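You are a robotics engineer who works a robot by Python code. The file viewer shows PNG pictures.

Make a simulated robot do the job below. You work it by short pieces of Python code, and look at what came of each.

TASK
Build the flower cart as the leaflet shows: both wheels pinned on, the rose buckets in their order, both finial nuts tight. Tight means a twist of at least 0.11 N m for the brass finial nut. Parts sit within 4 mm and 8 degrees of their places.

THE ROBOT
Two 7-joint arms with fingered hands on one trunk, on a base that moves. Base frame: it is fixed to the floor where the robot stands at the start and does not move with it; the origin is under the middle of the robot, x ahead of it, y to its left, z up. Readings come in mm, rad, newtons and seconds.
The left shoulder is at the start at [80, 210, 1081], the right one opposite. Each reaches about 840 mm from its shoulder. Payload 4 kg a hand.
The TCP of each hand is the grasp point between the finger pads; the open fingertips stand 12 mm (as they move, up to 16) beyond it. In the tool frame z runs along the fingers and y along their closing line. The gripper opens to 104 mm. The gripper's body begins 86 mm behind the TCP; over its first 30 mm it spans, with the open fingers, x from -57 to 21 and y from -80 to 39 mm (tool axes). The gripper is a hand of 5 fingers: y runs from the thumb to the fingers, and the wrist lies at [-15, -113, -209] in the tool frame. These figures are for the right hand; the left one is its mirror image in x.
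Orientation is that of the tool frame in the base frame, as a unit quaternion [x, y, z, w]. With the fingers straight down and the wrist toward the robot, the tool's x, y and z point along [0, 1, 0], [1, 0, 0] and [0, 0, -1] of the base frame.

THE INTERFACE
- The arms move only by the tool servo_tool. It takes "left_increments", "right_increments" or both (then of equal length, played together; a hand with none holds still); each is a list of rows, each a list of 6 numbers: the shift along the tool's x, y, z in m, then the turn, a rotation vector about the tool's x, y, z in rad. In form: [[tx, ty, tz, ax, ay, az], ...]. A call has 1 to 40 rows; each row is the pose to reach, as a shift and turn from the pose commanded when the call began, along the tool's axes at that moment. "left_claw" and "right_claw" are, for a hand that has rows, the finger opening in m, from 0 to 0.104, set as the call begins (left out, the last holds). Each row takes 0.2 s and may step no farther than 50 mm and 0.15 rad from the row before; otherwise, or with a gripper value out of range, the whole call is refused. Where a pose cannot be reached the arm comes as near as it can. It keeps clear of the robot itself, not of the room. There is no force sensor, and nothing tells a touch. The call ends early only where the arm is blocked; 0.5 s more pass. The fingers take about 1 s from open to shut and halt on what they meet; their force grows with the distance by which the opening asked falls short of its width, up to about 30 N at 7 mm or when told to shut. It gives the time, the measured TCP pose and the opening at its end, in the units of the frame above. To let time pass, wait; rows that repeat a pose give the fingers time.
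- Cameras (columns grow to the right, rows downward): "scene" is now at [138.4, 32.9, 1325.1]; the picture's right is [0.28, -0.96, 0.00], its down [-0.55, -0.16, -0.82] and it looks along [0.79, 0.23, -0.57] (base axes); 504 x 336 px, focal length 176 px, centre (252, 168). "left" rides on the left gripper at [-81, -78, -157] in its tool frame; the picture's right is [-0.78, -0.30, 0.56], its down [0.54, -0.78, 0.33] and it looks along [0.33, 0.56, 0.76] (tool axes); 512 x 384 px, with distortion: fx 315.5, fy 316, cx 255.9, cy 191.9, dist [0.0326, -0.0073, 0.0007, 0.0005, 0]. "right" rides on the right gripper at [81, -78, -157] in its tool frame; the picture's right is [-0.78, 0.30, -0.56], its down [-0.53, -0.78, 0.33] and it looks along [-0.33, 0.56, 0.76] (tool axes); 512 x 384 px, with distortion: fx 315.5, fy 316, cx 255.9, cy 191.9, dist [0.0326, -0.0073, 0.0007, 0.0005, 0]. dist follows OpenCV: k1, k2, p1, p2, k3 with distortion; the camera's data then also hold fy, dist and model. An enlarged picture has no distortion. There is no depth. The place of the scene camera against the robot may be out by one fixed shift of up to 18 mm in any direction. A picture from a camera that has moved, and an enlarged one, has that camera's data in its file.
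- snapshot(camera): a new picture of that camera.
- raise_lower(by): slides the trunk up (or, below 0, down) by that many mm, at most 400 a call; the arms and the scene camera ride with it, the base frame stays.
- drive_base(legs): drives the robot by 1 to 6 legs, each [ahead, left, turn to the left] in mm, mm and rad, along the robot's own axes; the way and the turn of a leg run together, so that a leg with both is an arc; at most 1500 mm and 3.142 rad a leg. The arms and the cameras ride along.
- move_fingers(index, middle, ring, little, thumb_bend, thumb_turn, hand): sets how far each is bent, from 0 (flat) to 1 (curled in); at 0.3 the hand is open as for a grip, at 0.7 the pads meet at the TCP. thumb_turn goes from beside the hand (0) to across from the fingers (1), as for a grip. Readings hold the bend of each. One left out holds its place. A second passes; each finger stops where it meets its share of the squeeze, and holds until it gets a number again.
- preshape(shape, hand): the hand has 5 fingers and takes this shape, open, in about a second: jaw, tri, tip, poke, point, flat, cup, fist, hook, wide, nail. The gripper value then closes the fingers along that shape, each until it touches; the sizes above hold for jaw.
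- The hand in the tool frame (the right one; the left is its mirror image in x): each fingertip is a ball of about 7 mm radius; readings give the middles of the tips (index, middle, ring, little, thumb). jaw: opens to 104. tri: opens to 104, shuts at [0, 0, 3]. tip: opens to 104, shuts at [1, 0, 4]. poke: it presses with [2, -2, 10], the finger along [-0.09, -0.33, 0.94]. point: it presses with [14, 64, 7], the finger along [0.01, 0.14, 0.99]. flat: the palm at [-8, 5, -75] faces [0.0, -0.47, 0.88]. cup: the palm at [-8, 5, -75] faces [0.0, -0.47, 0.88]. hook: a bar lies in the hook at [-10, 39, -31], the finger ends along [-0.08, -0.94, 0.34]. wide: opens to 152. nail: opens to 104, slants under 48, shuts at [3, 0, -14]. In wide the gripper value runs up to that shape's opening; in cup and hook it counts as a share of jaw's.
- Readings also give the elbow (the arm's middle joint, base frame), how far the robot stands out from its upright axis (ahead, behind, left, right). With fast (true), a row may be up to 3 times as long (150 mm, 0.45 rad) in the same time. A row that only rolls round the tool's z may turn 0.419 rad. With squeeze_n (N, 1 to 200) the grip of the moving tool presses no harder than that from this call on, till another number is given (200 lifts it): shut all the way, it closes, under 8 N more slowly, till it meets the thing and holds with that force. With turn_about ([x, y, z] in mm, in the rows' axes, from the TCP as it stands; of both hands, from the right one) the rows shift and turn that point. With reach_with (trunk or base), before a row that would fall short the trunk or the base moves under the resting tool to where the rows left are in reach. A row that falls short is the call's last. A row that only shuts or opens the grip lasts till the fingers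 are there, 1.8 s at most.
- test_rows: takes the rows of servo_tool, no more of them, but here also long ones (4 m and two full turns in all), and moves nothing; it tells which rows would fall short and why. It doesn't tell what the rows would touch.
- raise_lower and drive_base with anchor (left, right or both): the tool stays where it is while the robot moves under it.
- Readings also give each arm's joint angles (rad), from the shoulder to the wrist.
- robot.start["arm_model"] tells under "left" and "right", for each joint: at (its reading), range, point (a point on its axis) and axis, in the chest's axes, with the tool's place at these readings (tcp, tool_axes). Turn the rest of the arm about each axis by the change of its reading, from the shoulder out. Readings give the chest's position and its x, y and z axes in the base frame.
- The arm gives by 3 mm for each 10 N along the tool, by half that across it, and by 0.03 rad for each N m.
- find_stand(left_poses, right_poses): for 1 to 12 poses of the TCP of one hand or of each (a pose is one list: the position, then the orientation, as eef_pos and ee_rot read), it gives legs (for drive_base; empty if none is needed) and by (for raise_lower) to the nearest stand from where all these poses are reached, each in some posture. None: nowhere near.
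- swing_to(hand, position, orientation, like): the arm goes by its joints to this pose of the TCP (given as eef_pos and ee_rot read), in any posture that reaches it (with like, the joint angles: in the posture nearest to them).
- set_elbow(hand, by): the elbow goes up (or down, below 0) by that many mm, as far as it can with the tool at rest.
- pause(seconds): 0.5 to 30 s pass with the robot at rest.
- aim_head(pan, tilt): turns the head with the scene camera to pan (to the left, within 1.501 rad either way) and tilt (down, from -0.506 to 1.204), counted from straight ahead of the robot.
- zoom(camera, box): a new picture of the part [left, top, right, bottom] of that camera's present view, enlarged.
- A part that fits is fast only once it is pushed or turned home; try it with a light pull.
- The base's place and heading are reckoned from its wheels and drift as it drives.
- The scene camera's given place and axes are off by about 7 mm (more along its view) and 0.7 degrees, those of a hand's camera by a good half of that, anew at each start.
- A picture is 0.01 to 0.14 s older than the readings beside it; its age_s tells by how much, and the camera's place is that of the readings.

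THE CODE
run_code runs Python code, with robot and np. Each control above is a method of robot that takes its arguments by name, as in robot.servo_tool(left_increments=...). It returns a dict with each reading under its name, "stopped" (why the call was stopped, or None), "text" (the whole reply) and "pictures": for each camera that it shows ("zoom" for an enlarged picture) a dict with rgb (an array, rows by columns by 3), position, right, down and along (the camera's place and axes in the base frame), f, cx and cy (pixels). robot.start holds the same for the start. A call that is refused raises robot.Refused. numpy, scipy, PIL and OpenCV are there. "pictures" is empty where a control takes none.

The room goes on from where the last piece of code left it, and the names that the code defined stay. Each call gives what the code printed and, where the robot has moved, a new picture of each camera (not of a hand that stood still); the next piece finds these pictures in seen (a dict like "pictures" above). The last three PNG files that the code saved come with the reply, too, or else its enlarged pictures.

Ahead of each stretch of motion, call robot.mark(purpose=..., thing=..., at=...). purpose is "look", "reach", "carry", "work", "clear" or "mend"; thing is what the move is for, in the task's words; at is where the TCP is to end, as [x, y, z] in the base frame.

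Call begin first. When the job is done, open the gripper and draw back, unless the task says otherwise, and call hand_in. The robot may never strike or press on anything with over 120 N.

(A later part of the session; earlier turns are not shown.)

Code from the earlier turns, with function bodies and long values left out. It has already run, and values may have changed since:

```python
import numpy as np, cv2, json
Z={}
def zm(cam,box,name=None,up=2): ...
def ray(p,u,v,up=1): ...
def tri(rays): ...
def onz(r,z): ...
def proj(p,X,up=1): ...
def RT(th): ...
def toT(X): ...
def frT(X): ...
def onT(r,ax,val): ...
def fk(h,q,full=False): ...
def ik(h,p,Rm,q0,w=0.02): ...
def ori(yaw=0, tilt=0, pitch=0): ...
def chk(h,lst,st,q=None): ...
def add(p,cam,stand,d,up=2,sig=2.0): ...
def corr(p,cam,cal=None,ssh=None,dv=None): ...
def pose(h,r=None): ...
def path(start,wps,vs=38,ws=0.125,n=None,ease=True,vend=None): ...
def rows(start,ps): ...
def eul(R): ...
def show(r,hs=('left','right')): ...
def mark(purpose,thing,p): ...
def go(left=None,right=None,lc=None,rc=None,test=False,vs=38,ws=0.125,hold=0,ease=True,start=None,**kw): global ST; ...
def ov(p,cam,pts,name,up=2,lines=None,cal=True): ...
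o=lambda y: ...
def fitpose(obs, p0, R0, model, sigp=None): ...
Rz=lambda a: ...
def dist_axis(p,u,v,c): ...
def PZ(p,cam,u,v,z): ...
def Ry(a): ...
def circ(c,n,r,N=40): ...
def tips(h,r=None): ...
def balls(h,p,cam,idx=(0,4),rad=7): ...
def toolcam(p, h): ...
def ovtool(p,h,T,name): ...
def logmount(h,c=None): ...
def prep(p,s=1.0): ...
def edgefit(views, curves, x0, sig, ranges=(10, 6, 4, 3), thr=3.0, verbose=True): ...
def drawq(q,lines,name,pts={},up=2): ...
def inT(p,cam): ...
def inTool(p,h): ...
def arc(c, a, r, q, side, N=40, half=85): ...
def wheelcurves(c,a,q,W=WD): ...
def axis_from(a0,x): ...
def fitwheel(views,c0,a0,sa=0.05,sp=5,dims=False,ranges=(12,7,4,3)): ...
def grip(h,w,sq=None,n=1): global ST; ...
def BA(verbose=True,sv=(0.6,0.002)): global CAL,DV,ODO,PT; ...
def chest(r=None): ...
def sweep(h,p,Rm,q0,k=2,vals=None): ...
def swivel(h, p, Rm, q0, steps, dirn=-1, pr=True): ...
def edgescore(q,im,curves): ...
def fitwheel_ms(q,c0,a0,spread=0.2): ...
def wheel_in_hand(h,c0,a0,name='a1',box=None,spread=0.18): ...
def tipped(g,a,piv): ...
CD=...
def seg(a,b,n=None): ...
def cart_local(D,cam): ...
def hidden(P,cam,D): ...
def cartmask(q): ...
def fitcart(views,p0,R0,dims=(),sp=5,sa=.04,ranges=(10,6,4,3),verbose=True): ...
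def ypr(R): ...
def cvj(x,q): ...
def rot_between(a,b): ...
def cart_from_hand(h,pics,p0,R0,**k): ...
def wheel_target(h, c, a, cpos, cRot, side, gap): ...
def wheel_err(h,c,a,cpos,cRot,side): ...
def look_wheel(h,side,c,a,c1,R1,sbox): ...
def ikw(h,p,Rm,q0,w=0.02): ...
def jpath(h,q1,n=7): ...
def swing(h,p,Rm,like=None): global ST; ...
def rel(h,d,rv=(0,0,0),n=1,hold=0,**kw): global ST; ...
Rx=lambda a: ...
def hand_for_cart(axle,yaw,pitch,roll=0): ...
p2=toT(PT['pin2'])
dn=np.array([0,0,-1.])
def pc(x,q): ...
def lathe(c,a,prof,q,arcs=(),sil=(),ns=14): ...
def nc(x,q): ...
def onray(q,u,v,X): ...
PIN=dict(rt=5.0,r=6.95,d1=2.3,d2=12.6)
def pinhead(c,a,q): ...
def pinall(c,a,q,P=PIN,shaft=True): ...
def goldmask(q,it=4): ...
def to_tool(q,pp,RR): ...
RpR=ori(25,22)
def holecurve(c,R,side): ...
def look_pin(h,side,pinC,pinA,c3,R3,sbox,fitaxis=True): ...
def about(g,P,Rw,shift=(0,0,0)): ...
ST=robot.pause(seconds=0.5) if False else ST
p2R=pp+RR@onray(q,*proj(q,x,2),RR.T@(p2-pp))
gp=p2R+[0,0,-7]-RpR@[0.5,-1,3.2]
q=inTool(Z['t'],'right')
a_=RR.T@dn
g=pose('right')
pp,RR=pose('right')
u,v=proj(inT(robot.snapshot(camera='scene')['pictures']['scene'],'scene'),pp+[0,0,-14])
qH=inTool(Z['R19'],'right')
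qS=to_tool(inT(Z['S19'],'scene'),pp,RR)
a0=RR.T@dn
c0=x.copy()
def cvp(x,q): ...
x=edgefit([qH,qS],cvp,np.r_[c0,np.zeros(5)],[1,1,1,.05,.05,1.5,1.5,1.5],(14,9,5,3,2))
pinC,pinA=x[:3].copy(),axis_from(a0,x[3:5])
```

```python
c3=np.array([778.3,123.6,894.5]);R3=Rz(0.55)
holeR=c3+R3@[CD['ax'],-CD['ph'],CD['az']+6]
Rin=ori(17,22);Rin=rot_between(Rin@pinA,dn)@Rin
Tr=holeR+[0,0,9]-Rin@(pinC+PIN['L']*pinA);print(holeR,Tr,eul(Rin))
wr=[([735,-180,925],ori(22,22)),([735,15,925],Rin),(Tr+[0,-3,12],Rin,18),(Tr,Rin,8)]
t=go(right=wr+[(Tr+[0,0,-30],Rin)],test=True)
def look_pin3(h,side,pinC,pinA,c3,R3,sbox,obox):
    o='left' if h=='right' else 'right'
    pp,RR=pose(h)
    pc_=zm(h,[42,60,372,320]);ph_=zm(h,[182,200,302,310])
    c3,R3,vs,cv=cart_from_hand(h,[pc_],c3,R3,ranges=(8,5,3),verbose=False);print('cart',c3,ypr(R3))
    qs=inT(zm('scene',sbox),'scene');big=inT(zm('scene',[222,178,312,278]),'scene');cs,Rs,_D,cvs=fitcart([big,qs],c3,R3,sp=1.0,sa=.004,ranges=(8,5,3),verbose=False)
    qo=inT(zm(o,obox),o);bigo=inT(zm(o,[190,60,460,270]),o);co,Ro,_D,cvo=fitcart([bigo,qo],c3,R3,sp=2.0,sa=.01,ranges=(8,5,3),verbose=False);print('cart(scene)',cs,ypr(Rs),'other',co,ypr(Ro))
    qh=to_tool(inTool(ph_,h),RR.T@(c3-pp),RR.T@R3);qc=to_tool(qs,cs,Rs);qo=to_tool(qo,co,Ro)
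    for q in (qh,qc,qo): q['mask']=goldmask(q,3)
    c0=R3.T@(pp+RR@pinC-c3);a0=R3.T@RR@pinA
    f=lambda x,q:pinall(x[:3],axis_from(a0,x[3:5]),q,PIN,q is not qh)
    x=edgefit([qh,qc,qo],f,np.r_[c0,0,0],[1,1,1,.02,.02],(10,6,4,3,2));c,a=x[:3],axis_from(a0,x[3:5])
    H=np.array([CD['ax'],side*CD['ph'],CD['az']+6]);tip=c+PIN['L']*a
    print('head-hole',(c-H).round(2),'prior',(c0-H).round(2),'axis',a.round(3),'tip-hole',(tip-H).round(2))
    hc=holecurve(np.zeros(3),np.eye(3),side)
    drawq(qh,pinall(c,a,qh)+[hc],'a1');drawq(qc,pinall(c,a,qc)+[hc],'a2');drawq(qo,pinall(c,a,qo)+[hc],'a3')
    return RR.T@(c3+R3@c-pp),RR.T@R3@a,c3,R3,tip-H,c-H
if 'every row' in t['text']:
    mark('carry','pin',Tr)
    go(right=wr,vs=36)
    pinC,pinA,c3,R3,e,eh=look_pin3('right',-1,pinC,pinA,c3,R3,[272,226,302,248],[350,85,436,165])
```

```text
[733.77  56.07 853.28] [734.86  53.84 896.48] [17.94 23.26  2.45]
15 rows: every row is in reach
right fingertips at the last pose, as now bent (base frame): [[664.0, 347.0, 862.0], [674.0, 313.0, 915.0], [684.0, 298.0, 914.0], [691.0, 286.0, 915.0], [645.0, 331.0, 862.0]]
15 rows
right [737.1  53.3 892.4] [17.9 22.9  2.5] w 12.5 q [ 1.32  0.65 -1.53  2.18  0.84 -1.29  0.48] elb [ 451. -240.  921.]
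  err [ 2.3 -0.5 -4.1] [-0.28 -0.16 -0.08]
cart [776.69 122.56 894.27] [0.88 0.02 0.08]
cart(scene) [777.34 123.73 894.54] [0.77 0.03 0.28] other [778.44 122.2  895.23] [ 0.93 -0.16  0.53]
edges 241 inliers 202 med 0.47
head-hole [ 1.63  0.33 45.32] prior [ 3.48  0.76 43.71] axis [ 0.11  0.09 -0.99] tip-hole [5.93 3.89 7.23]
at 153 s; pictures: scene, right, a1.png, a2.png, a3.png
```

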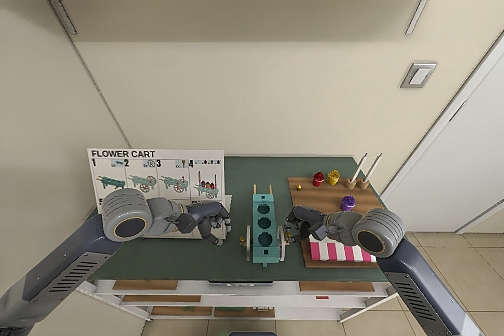

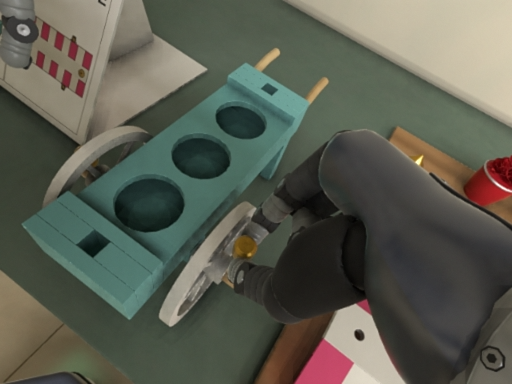

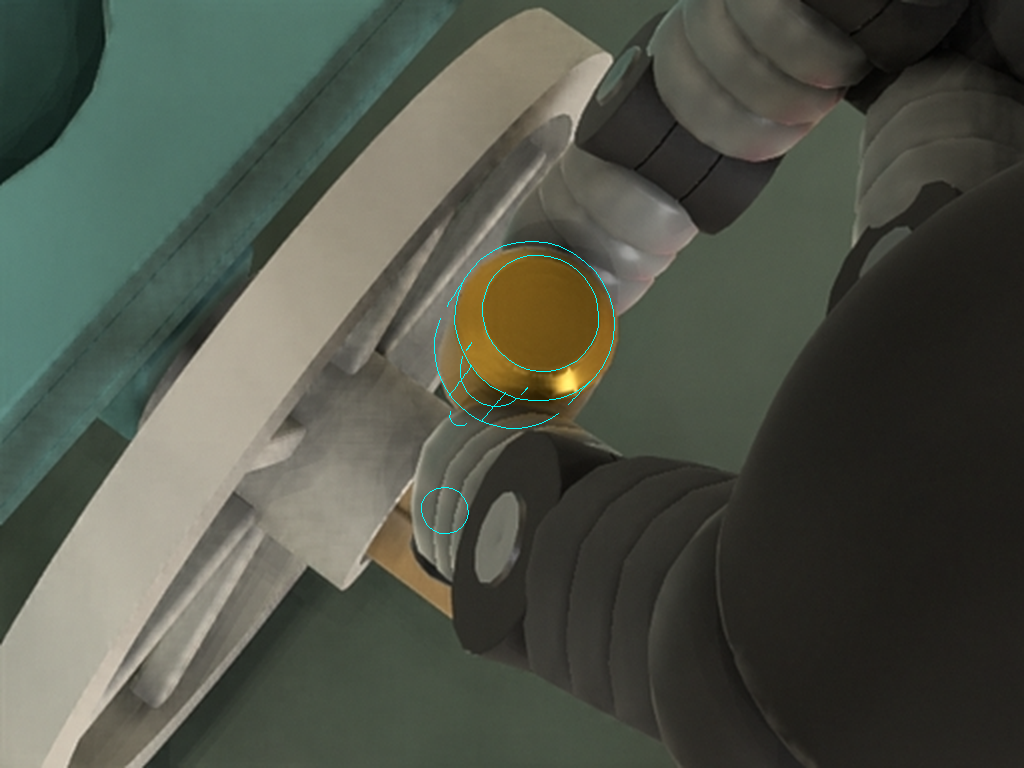

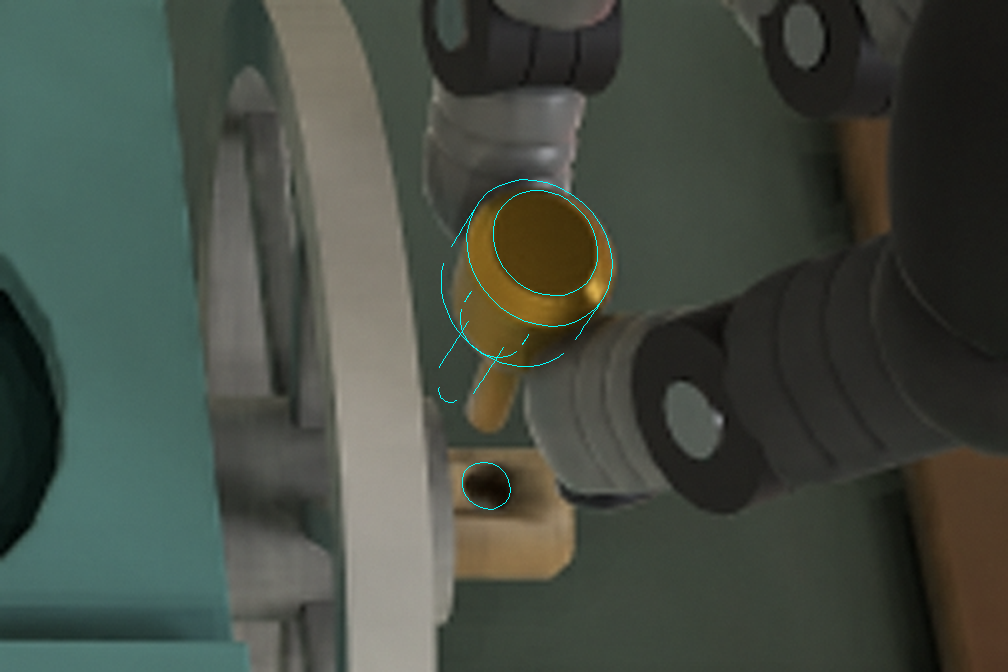

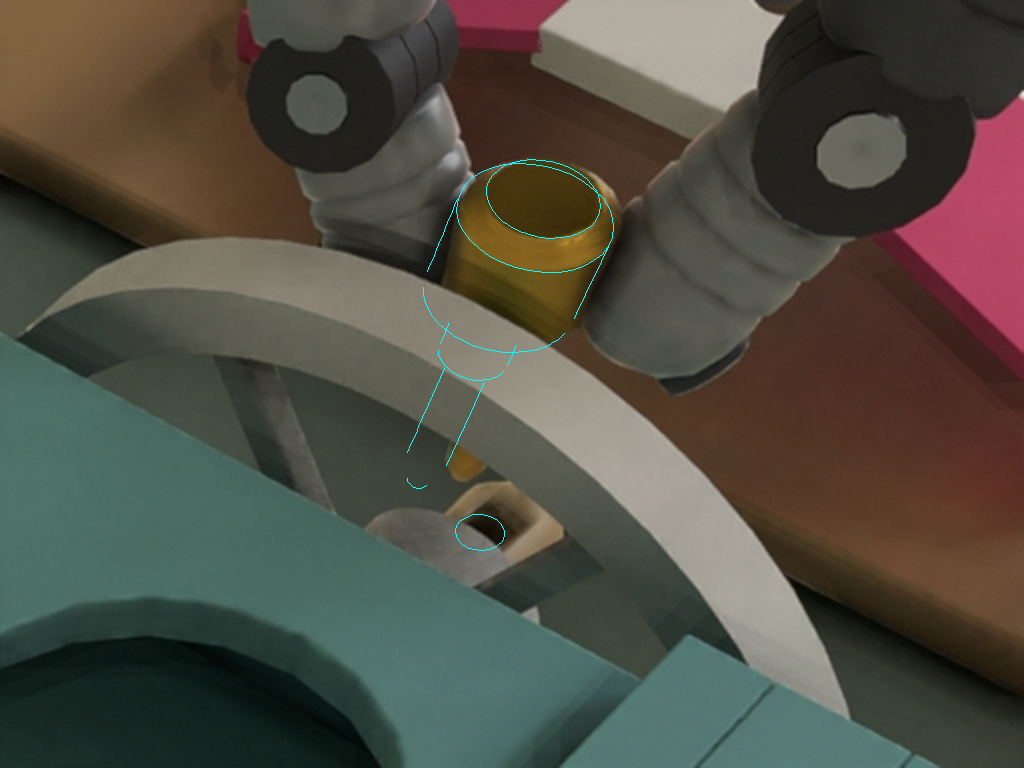

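```python
SB=[272,226,302,248];OB=[350,85,436,165]
qs=inT(zm('scene',SB),'scene');qo=inT(zm('left',OB),'left')
def rel_tri(qa,qb,refa,refb,Xref,pa,pb):
    # shift each picture so that the reference point lands on its pixel, then triangulate
    da=proj(qa,Xref,2)-np.array(refa);db=proj(qb,Xref,2)-np.array(refb)
    X,r=tri([ray(qa,*(np.array(pa)+da),2),ray(qb,*(np.array(pb)+db),2)]);return X-Xref,r
H=c3+R3@[CD['ax'],-CD['ph'],CD['az']+5.9]
print('tip',rel_tri(qs,qo,(486,486),(483,533),H,(486,422),(464,476)))
print('head',rel_tri(qs,qo,(486,486),(483,533),H,(547,243),(549,203)))
```

```text
tip (array([3.11, 0.53, 7.12]), array([0.02, 0.02]))
head (array([ 1.48,  0.09, 45.48]), array([0.21, 0.21]))
at 153 s; pictures: 301_zoom.png, 302_zoom.png
```

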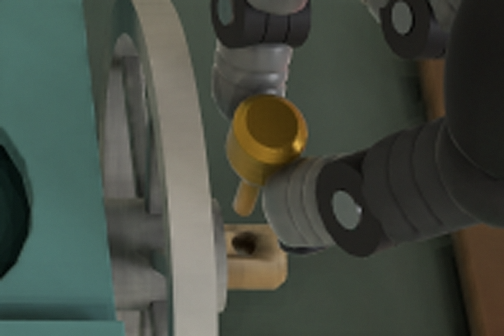

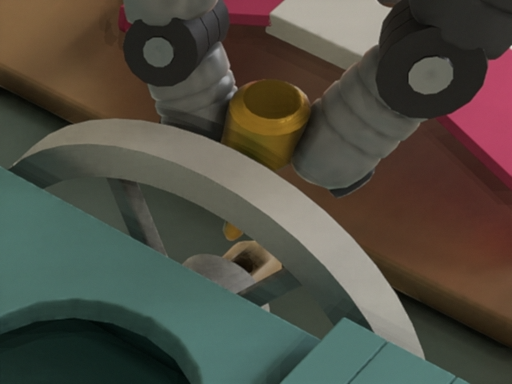

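```python
tip=np.array([3.11,0.53,7.12]);head=np.array([1.48,0.09,45.48]);ax_=(tip-head)/np.linalg.norm(tip-head)
g=pose('right');Pt=g[0]+g[1]@(pinC+38.4*(g[1].T@ax_))
pinA=g[1].T@ax_
T=about(g,Pt,rot_between(ax_,dn),np.array([0,0,2.5])-tip)
go(right=[T],vs=2.5,hold=1)
qs=inT(zm('scene',SB,'a1'),'scene');qo=inT(zm('left',OB,'a2'),'left')
```

```text
4 rows
right [736.1  52.9 889.9] [16.8 23.2 -0.3] w 8.2 q [ 1.29  0.66 -1.51  2.17  0.86 -1.32  0.5 ] elb [ 457. -239.  919.]
  err [ 0.7 -0.3  2.2] [ 0.13  0.08 -0.  ]
at 154 s; pictures: scene, right, a1.png, a2.png
```

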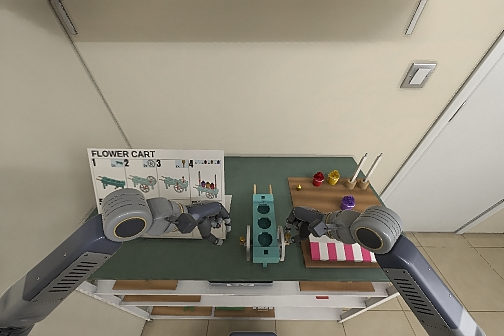

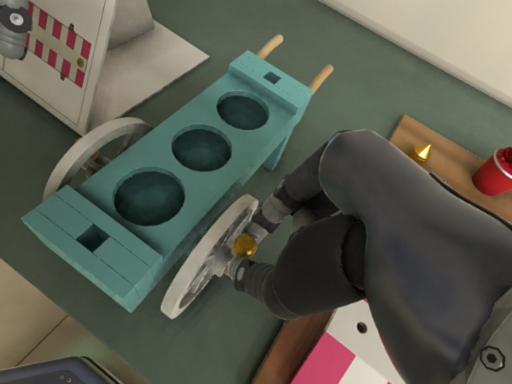

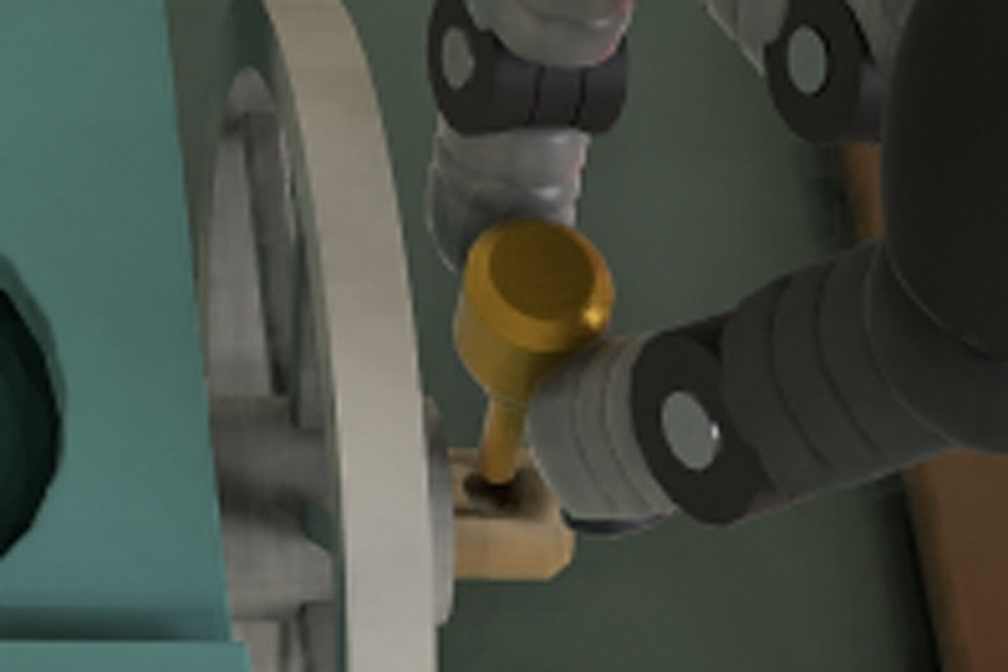

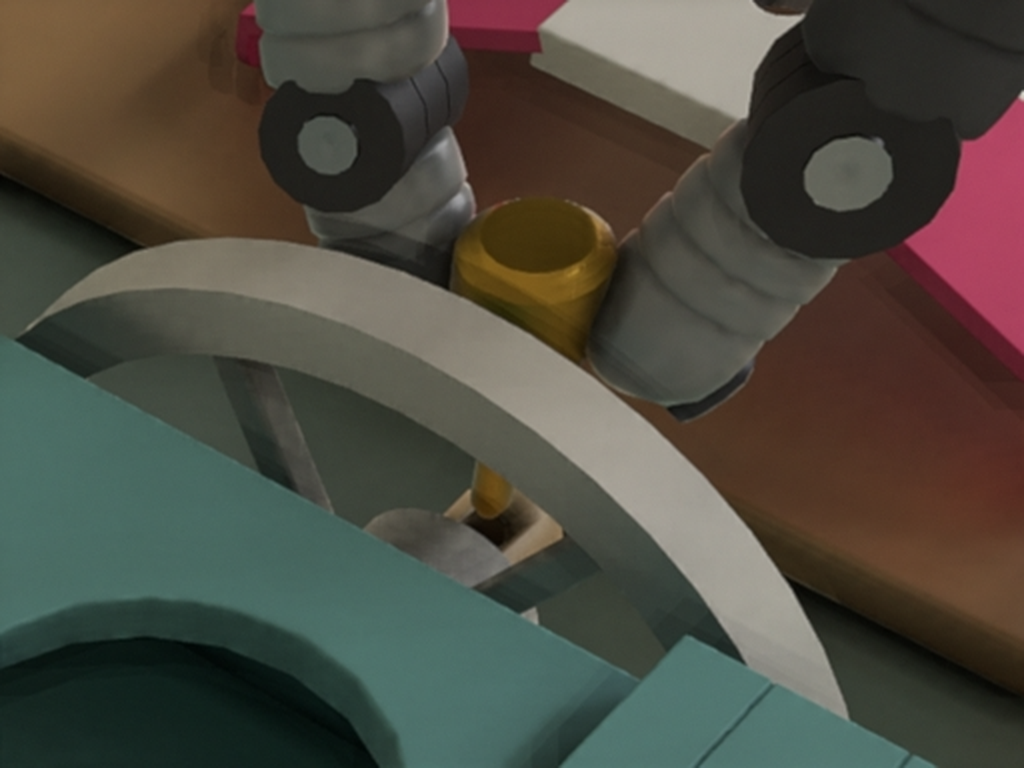

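```python
tip,r_=rel_tri(qs,qo,(486,486),(483,533),H,(496,475),(488,513));head,r2_=rel_tri(qs,qo,(486,486),(483,533),H,(541,270),(538,235));print(tip,r_,head,r2_)
g=pose('right');fix=np.array([-tip[0],-tip[1],0])
assert np.linalg.norm(fix)<2
mark('work','pin',g[0]+[0,0,-21])
go(right=[(g[0]+fix+[0,0,-1],g[1],1),(g[0]+fix+[0,0,-10],g[1],3)],hold=1)
qs=inT(zm('scene',SB,'a1'),'scene');qo=inT(zm('left',OB,'a2'),'left')
```

```text
[ 0.26 -0.76  2.11] [0.12 0.12] [ 1.53  0.02 41.02] [0.16 0.16]
6 rows
right [736.   53.3 880.2] [16.8 23.2 -0.3] w 8.2 q [ 1.32  0.64 -1.55  2.15  0.84 -1.3   0.48] elb [ 451. -234.  918.]
  err [ 0.2 -0.4  0.3] [0. 0. 0.]
at 156 s; pictures: scene, right, a1.png, a2.png
```

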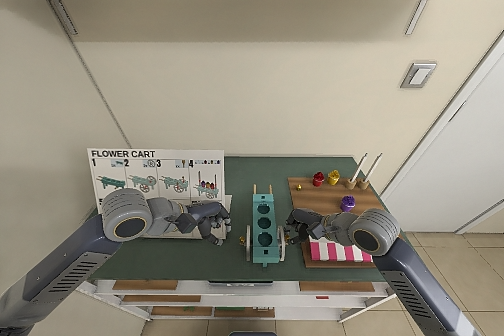

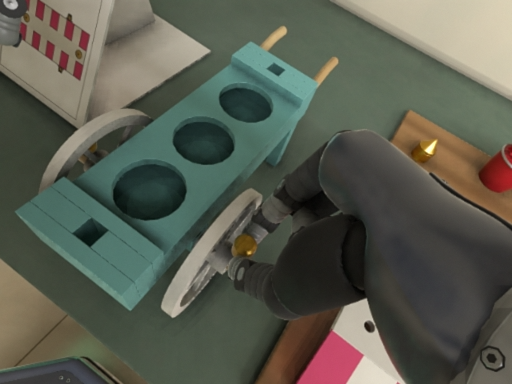

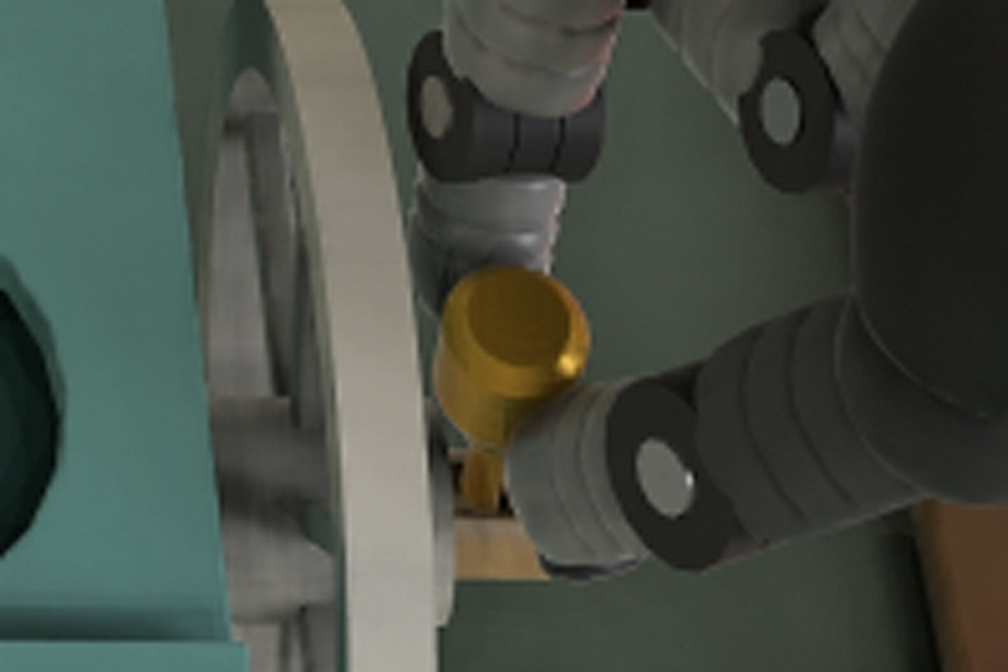

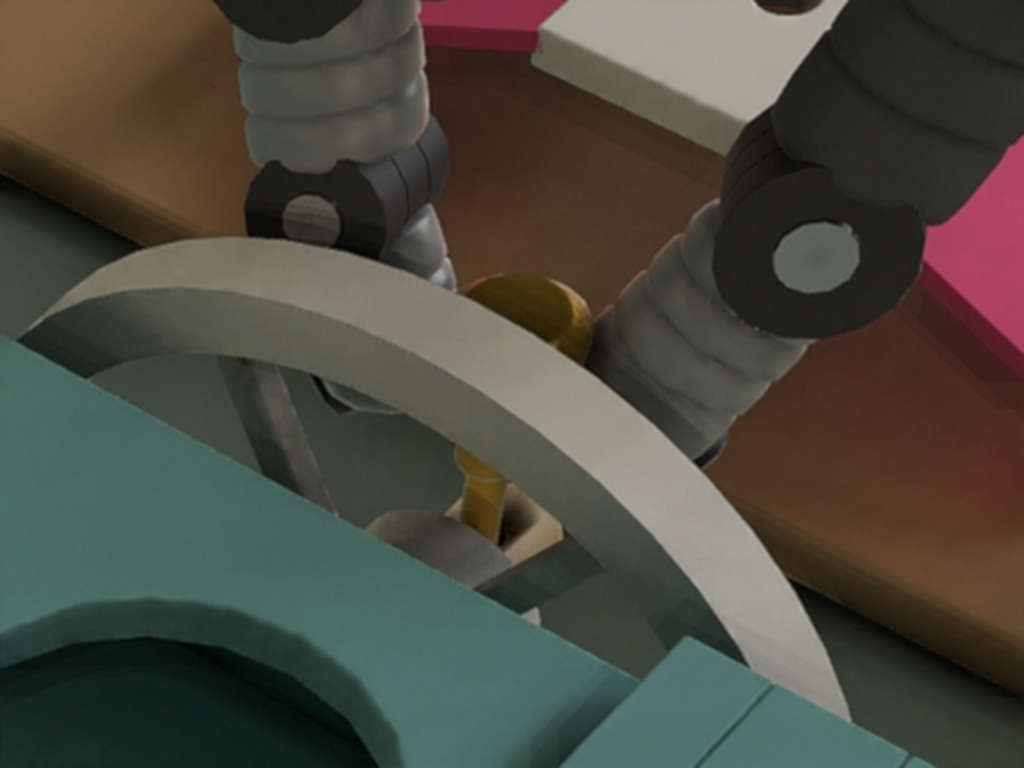

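```python
g=pose('right');P=g[0]+g[1]@pinC
go(right=[about(g,P,Rz(-3),[-0.8,-0.2,-12.6])],vs=3.5,hold=1)
qs=inT(zm('scene',SB,'a1'),'scene');qo=inT(zm('left',OB,'a2'),'left')
```

```text
6 rows
right [734.7  53.3 868. ] [13.9 23.3 -0.4] w 8.2 q [ 1.38  0.6  -1.62  2.16  0.76 -1.28  0.5 ] elb [ 437. -226.  910.]
  err [-0.4  0.3  0.4] [0.06 0.13 0.15]
at 157 s; pictures: scene, right, a1.png, a2.png
```

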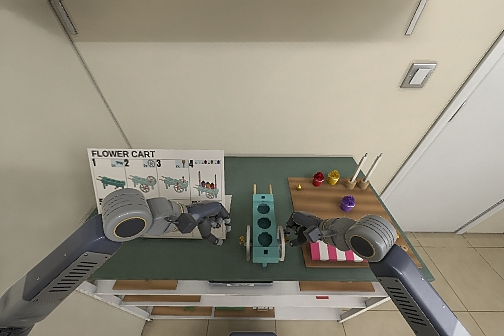

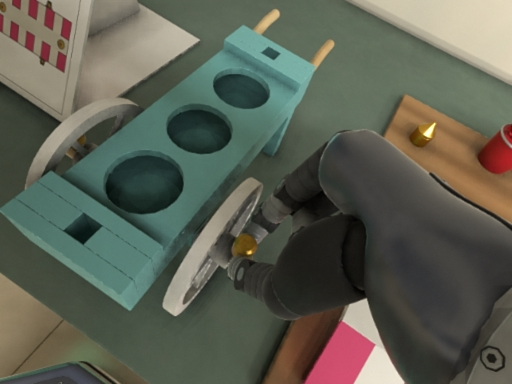

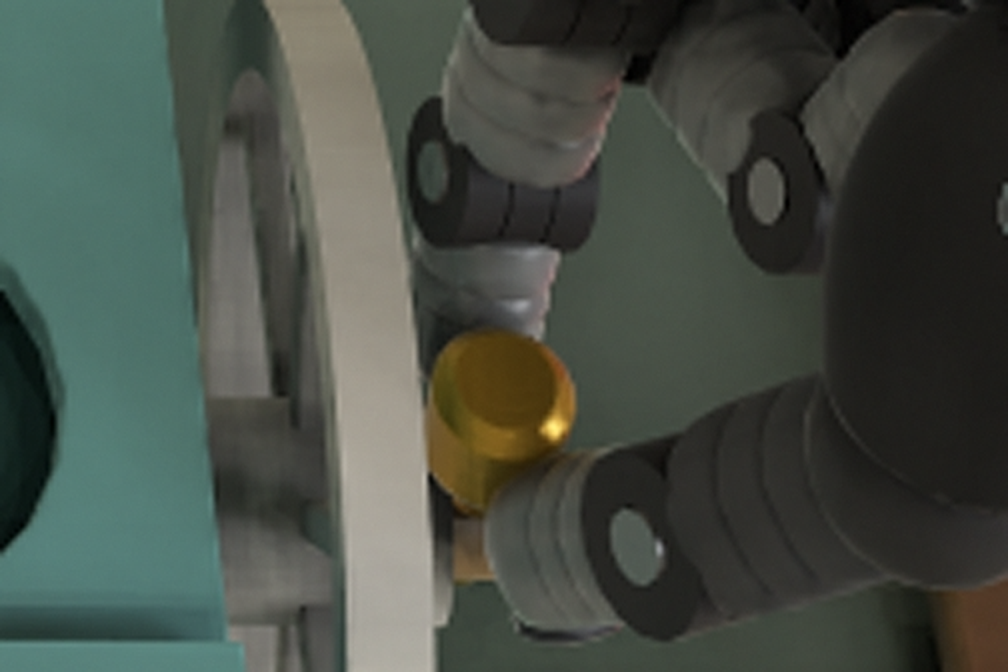

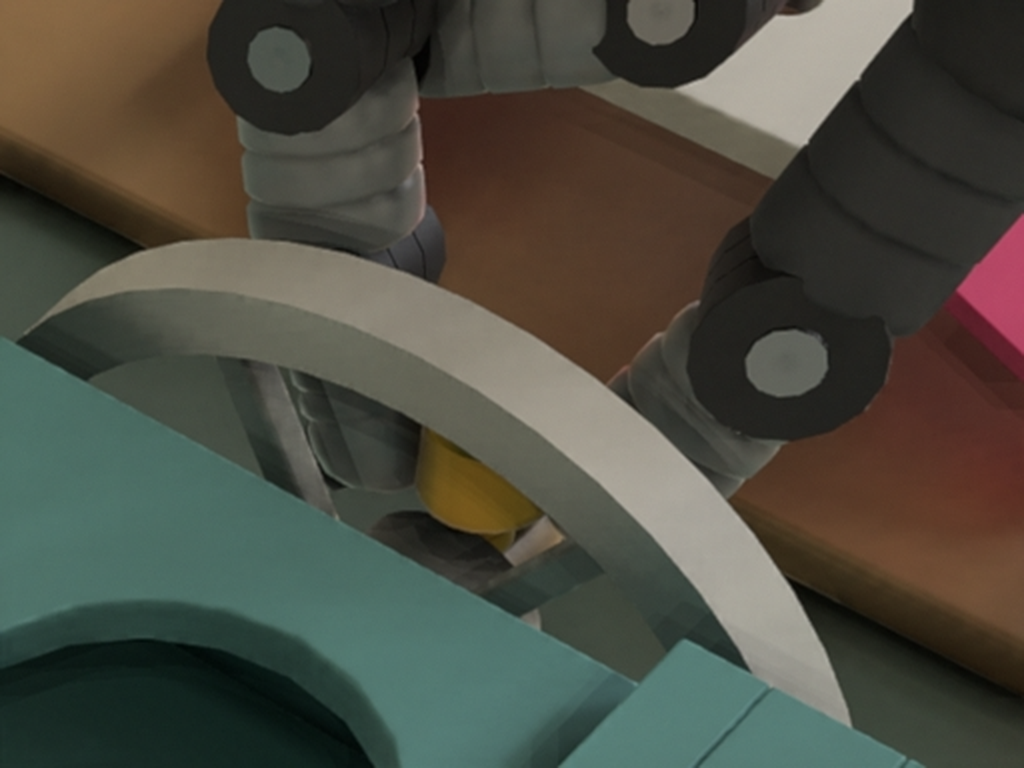

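```python
g=pose('right')
mark('clear','pin',g[0]+[0,-25,45])
grip('right',26)
g=pose('right')
go(right=[(g[0]+[0,-7,16],g[1],8),(g[0]+[10,-30,50],g[1],18),([850,-70,950],ori(5,5),36),([985,-112,935],ori(0,-6),36)])
ST=robot.preshape(shape='tri',hand='right');print(ST['right_fingertips'])
Z['R20']=zm('right',[110,150,350,384],'a1');Z['S20']=zm('scene',[225,215,305,268],'a2')
```

```text
right w 27.7 tips [[0.1, 20.3, 3.8], [-9.3, -3.7, -48.2], [0.5, -20.9, 2.9]] 
15 rows
right [ 985.3 -112.9  934.8] [-0.3 -6.1 -0.1] w 27.3 q [ 0.73  1.27 -1.2   1.32  0.79 -1.3   0.46] elb [ 625. -257. 1062.]
  err [ 0.3 -0.9 -0.2] [-0.11  0.08 -0.28]
[[8.5, 56.7, 3.3], [-8.8, 55.2, 4.2], [-25.0, -6.9, -54.6], [-36.7, -8.0, -62.5], [-0.2, -58.0, 2.0]]
at 163 s; pictures: scene, right, a1.png, a2.png
```

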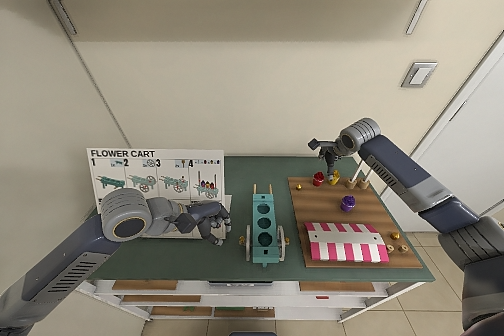

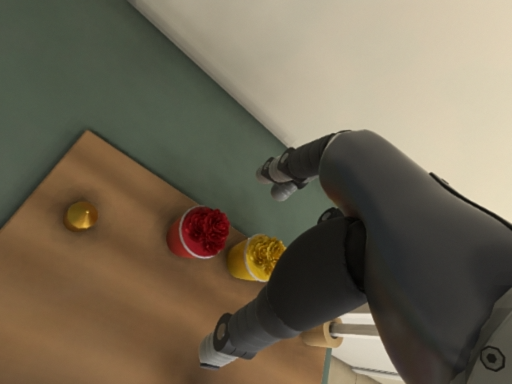

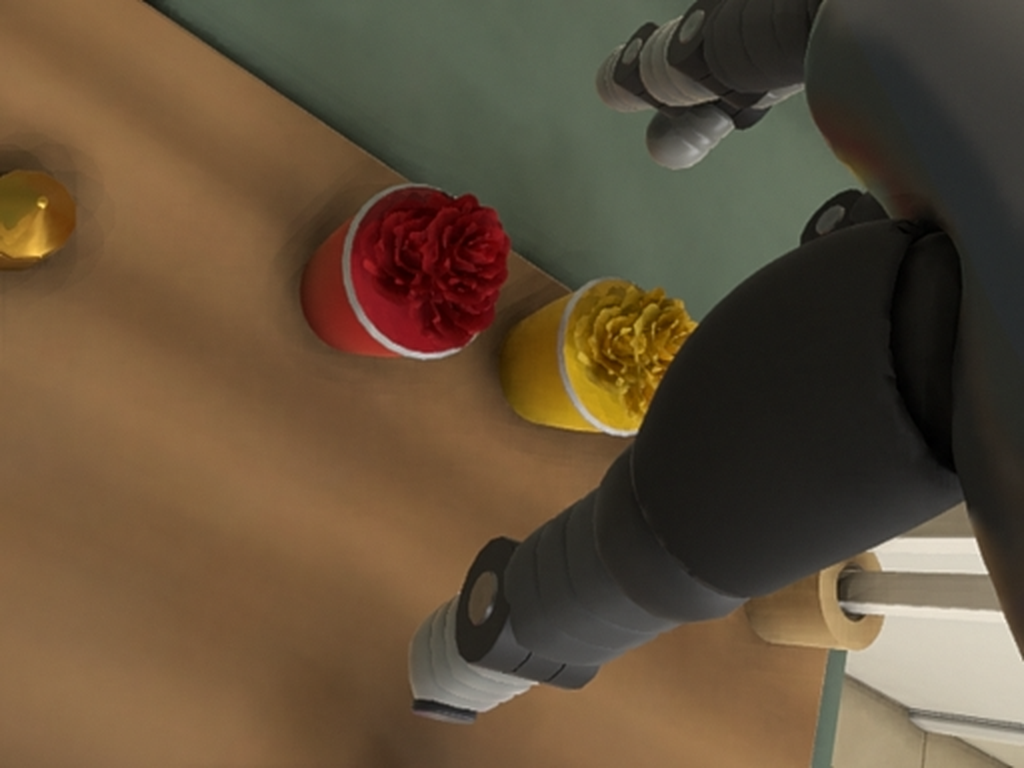

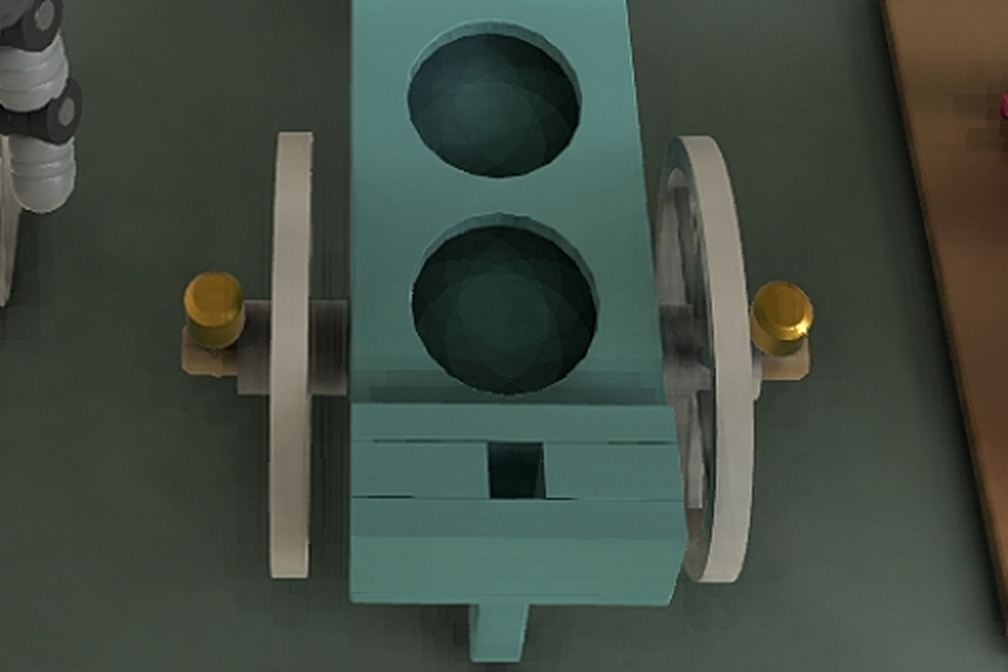

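```python
BK=dict(rr=22.5,rt=21.8,rb=16.5,H=38.,dr=2.0)
def bucket(c,a,q,B=BK):
    # c: centre of the top rim
    return lathe(c,a,None,q,[(B['dr'],B['rr'],1,85),(B['H'],B['rb'],1,75)],[(B['dr']+2,B['rt'],B['H'],B['rb'])],ns=25)
def triT(l): return tri([ray(inT(Z[k],c),u,v,2) for k,c,u,v in l])
bR=triT([('R20','right',418,270),('L9a','left',203,311),('R7b','right',890,250)]);bY=triT([('R20','right',625,356),('L9a','left',187,189),('R7b','right',898,466)]);bP=triT([('R6b','right',135,22),('R7b','right',650,381),('L12p','left',805,422)]);print(bR,bY,bP)
bR,bY,bP=bR[0],bY[0],bP[0]
vs=[inT(Z[k],c) for k,c in (('R6a','right'),('R7b','right'),('L12p','left'),('R6b','right'))]
ks=['rr','rt','rb','H']
def cb(x,q):
    B=dict(BK,**{k:x[3+i] for i,k in enumerate(ks)});i=[id(v) for v in vs].index(id(q));return bucket(x[:3]+x[7+3*i:10+3*i],dn,q,B)
x=edgefit(vs,cb,np.r_[bP,[BK[k] for k in ks],np.zeros(12)],np.r_[[2,2,2],[2,2,2,3],np.ones(12)*.7],(10,6,4,3));print(x[:7]);drawq(vs[2],cb(x,vs[2]),'a1');drawq(vs[0],cb(x,vs[0]),'a2')
BK.update({k:x[3+i] for i,k in enumerate(ks)});bP=x[:3].copy()
pp,RR=pose('right');q=inTool(Z['R20'],'right');a_=RR.T@dn
def onplane(q,u,v,pp,RR,z):
    o,d=ray(q,u,v,2);return onz((pp+RR@o,RR@d),z)
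xr=edgefit([q],lambda x,q:bucket(x,a_,q),RR.T@(np.r_[bR[:2],bP[2]]-pp),[1.5,1.5,1.5],(12,6,4,3));print('red',pp+RR@xr)
xy=edgefit([q],lambda x,q:bucket(x,a_,q),RR.T@(np.r_[bY[:2],bP[2]]-pp),[1.5,1.5,1.5],(12,6,4,3));print('yellow',pp+RR@xy)
drawq(q,bucket(xr,a_,q)+bucket(xy,a_,q),'a3')
```

```text
(array([1019.22, -117.14,  846.79]), array([0.21, 0.91, 0.75])) (array([1031.96, -188.2 ,  845.71]), array([1.46, 0.62, 1.16])) (array([ 891.57, -194.61,  846.92]), array([0.51, 0.12, 0.55]))
edges 336 inliers 322 med 0.25
[ 891.37 -194.84  849.36   23.17   22.63   17.16   40.38]
edges 87 inliers 76 med 0.26
red [1018.9  -118.68  849.48]
edges 90 inliers 86 med 0.21
yellow [1030.04 -187.27  849.45]
at 163 s; pictures: a1.png, a2.png, a3.png
```

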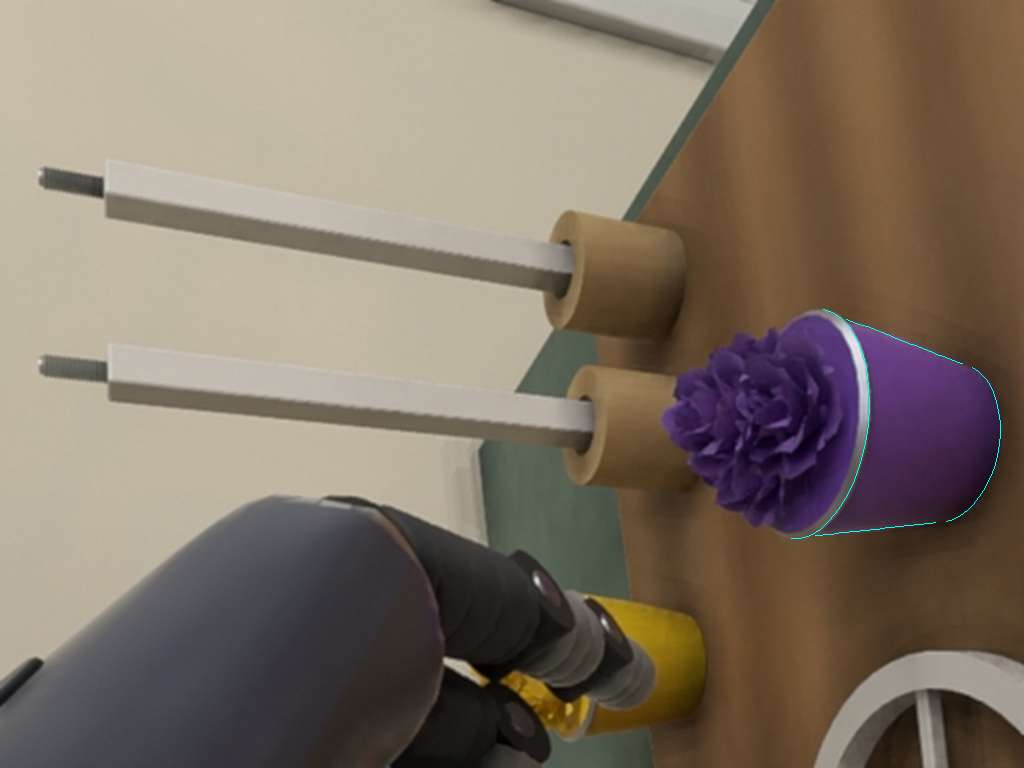

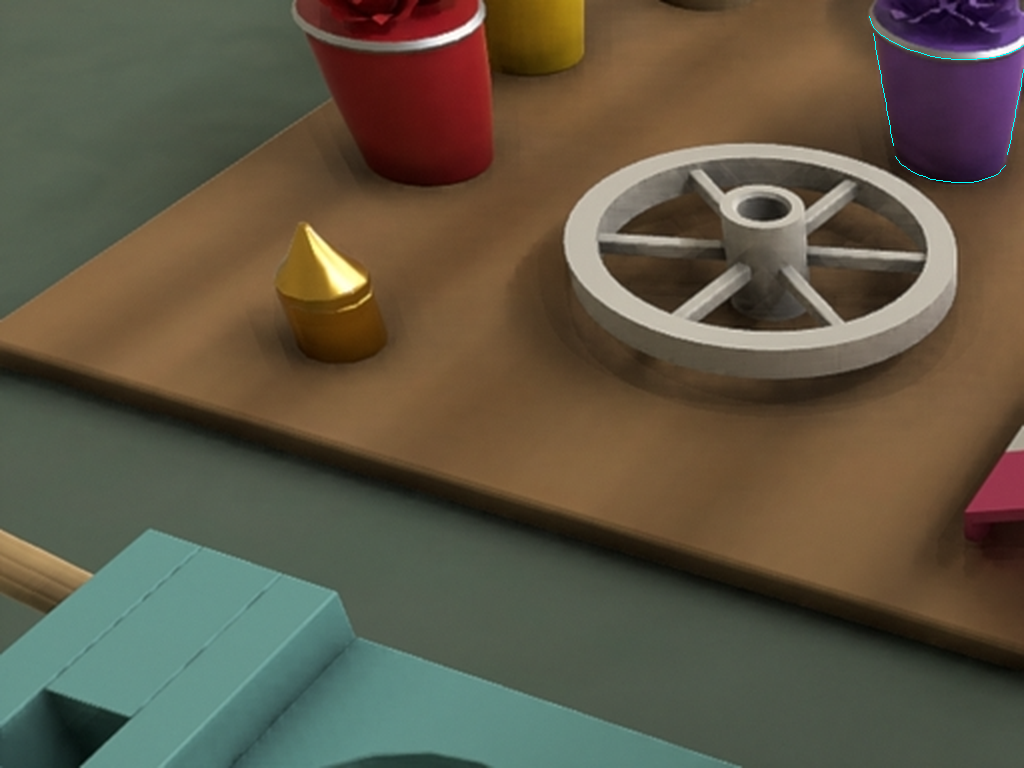

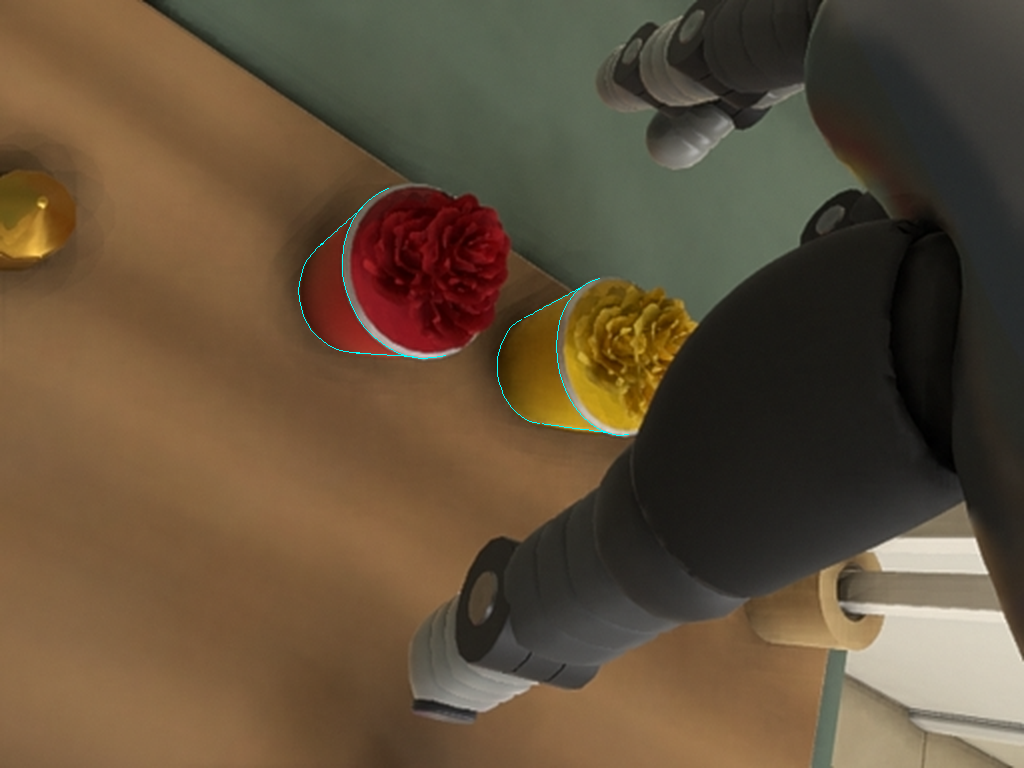

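```python
bR=pp+RR@xr;bY=pp+RR@xy
Rb=ori(0,-5)
def bgrip(b,Rb): return np.r_[b[:2],848.8-6.3]-Rb@[0,-1.5,3.2]
gp=bgrip(bR,Rb)
mark('reach','red rose bucket',gp)
go(right=[(gp+[-6,1,50],Rb,25),(gp+[0,0,22],Rb,18),(gp,Rb,12)],rc=70)
pp,RR=pose('right');Z['t']=zm('right',[160,170,330,330]);q=inTool(Z['t'],'right');a_=RR.T@dn
xr=edgefit([q],lambda x,q:bucket(x,a_,q),RR.T@(bR-pp),[1.5,1.5,1.5],(16,10,6,4,3));print('grip pt',xr+6.3*a_,ST['right_fingertips']);drawq(q,bucket(xr,a_,q),'a1')
```

```text
7 rows
right [1017.4 -119.5  846.7] [-0.2 -5.3 -0.2] w 72.0 q [ 0.65  1.15 -1.25  1.08  0.72 -1.06  0.4 ] elb [ 630. -236. 1030.]
  err [-3.  -1.1  1. ] [-0.34  0.17 -0.22]
edges 88 inliers 78 med 0.46
grip pt [ 0.   -0.18  2.1 ] [[8.7, 42.9, 4.0], [-9.2, 42.7, 4.5], [-25.0, -6.9, -54.6], [-36.6, -8.0, -62.5], [0.0, -43.3, 3.5]]
at 165 s; pictures: scene, right, a1.png
```

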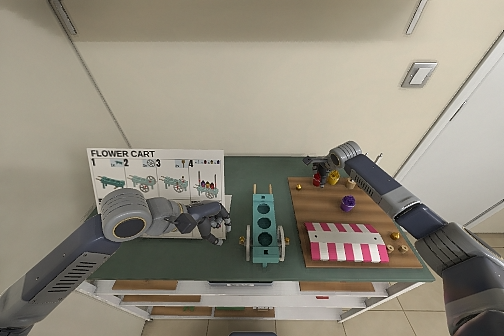

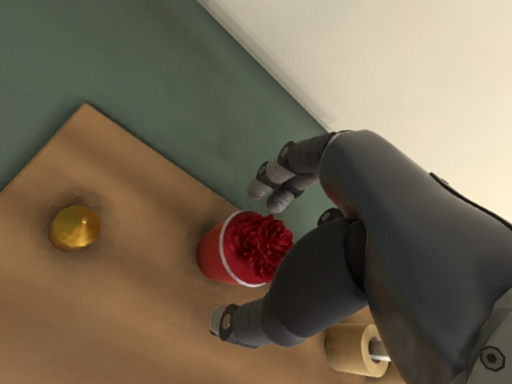

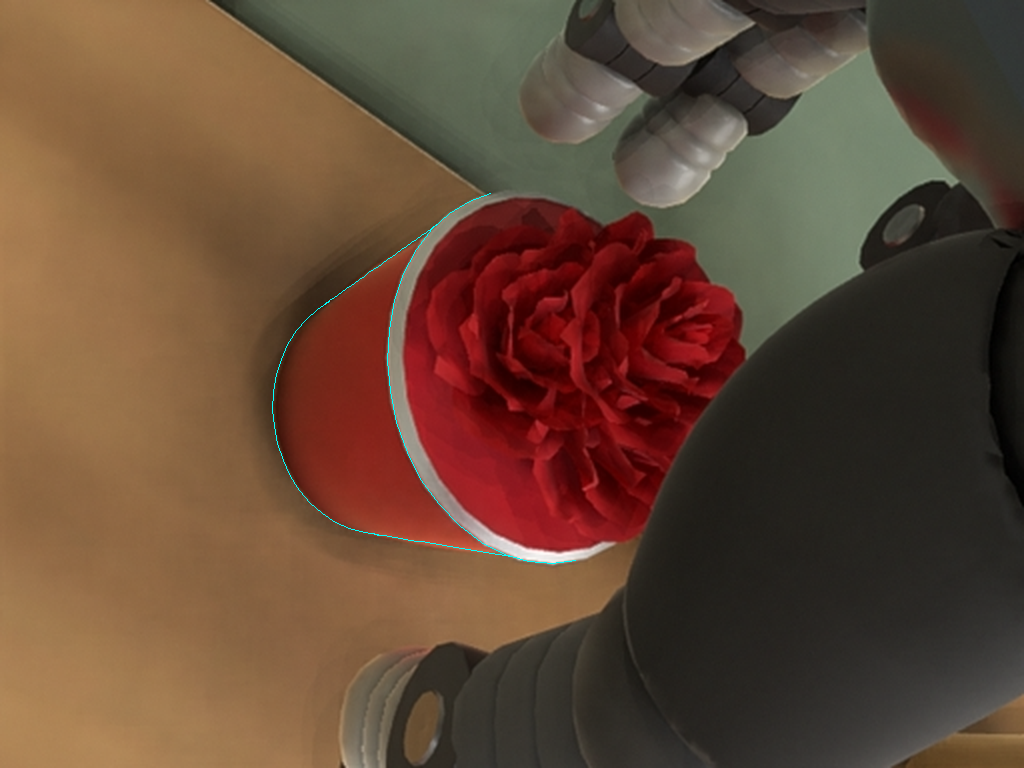

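```python
grip('right',0,8)
g=pose('right');a_=g[1].T@dn
def seat(i,h,xb,Rm): return c3+R3@[i*CD['pitch'],0,7.2+h]-Rm@xb
Rb2=Rz(58)@g[1]
w=[(g[0]+[0,0,25],g[1],14),(g[0]+[-30,10,95],Rz(5)@g[1],32),([850,10,968],Rz(35)@g[1]),(seat(-1,62,xr,Rb2)+[8,-12,0],Rb2,28),(seat(-1,36,xr,Rb2),Rb2,14)]
t=go(right=w+[(seat(-1,0,xr,Rb2),Rb2)],test=True)
def look_bucket(i,xb,name='a1'):
    global c3,R3
    pp,RR=pose('right');p=zm('right',[160,170,330,330]);q=inTool(p,'right');a0=RR.T@dn
    x=edgefit([q],lambda x,q:bucket(x[:3],axis_from(a0,x[3:]),q),np.r_[xb,0,0],[1.5,1.5,1.5,.04,.04],(16,10,6,4,3));xb,a=x[:3],axis_from(a0,x[3:])
    pc_=zm('right',[40,60,400,384]);c_,R_c,vs,cv=cart_from_hand('right',[pc_],c3,R3,sp=2,sa=.01,ranges=(10,6,4,3))
    S_=np.array([i*CD['pitch'],0,7.2]);top=R_c.T@(pp+RR@xb-c_)-S_;ax=R_c.T@RR@a
    print('cart',c_,ypr(R_c),'top-seat',top,'axis',ax,'bottom xy',(top+40*ax)[:2],'xb',xb)
    drawq(vs[0],cv(vs[0])+bucket(xb,a,vs[0]),name);return xb,a,top,ax
if 'every row' in t['text']:
    mark('carry','red rose bucket',seat(-1,0,xr,Rb2))
    go(right=w,vs=36);print(ST['right_fingertips'])
    xr,ab,top,ax=look_bucket(-1,xr)
    zm('left',[240,60,460,260],'a2')
```

```text
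right w 37.0 tips [[8.9, 22.5, 3.8], [-9.2, 22.0, 3.9], [0.4, -30.0, 3.1]] 
20 rows: every row is in reach
right fingertips at the last pose, as now bent (base frame): [[614.0, 421.0, 893.0], [631.0, 417.0, 894.0], [637.0, 387.0, 957.0], [647.0, 384.0, 963.0], [614.0, 367.0, 894.0]]
19 rows
right [724.7 121.4 931.9] [57.8 -5.  -0.2] w 33.9 q [ 0.71  1.09 -1.36  2.14  0.99 -1.39  0.26] elb [ 615. -241. 1017.]
  err [ 0.2 -0.6 -1.4] [ 0.08  0.32 -0.01]
[[7.3, 22.5, 3.5], [-9.2, 22.0, 3.9], [-24.8, -3.2, -65.4], [-36.6, -5.4, -71.4], [1.3, -30.1, 3.0]]
edges 83 inliers 59 med 0.62
edges 287 inliers 245 med 0.25
cart [778.54 122.31 894.92] [0.51 0.25 0.2 ] top-seat [ 2.14 -0.91 26.24] axis [-0.07 -0.06 -1.  ] bottom xy [-0.83 -3.26] xb [-3.36  1.64  3.62]
at 171 s; pictures: scene, right, a1.png, a2.png
```

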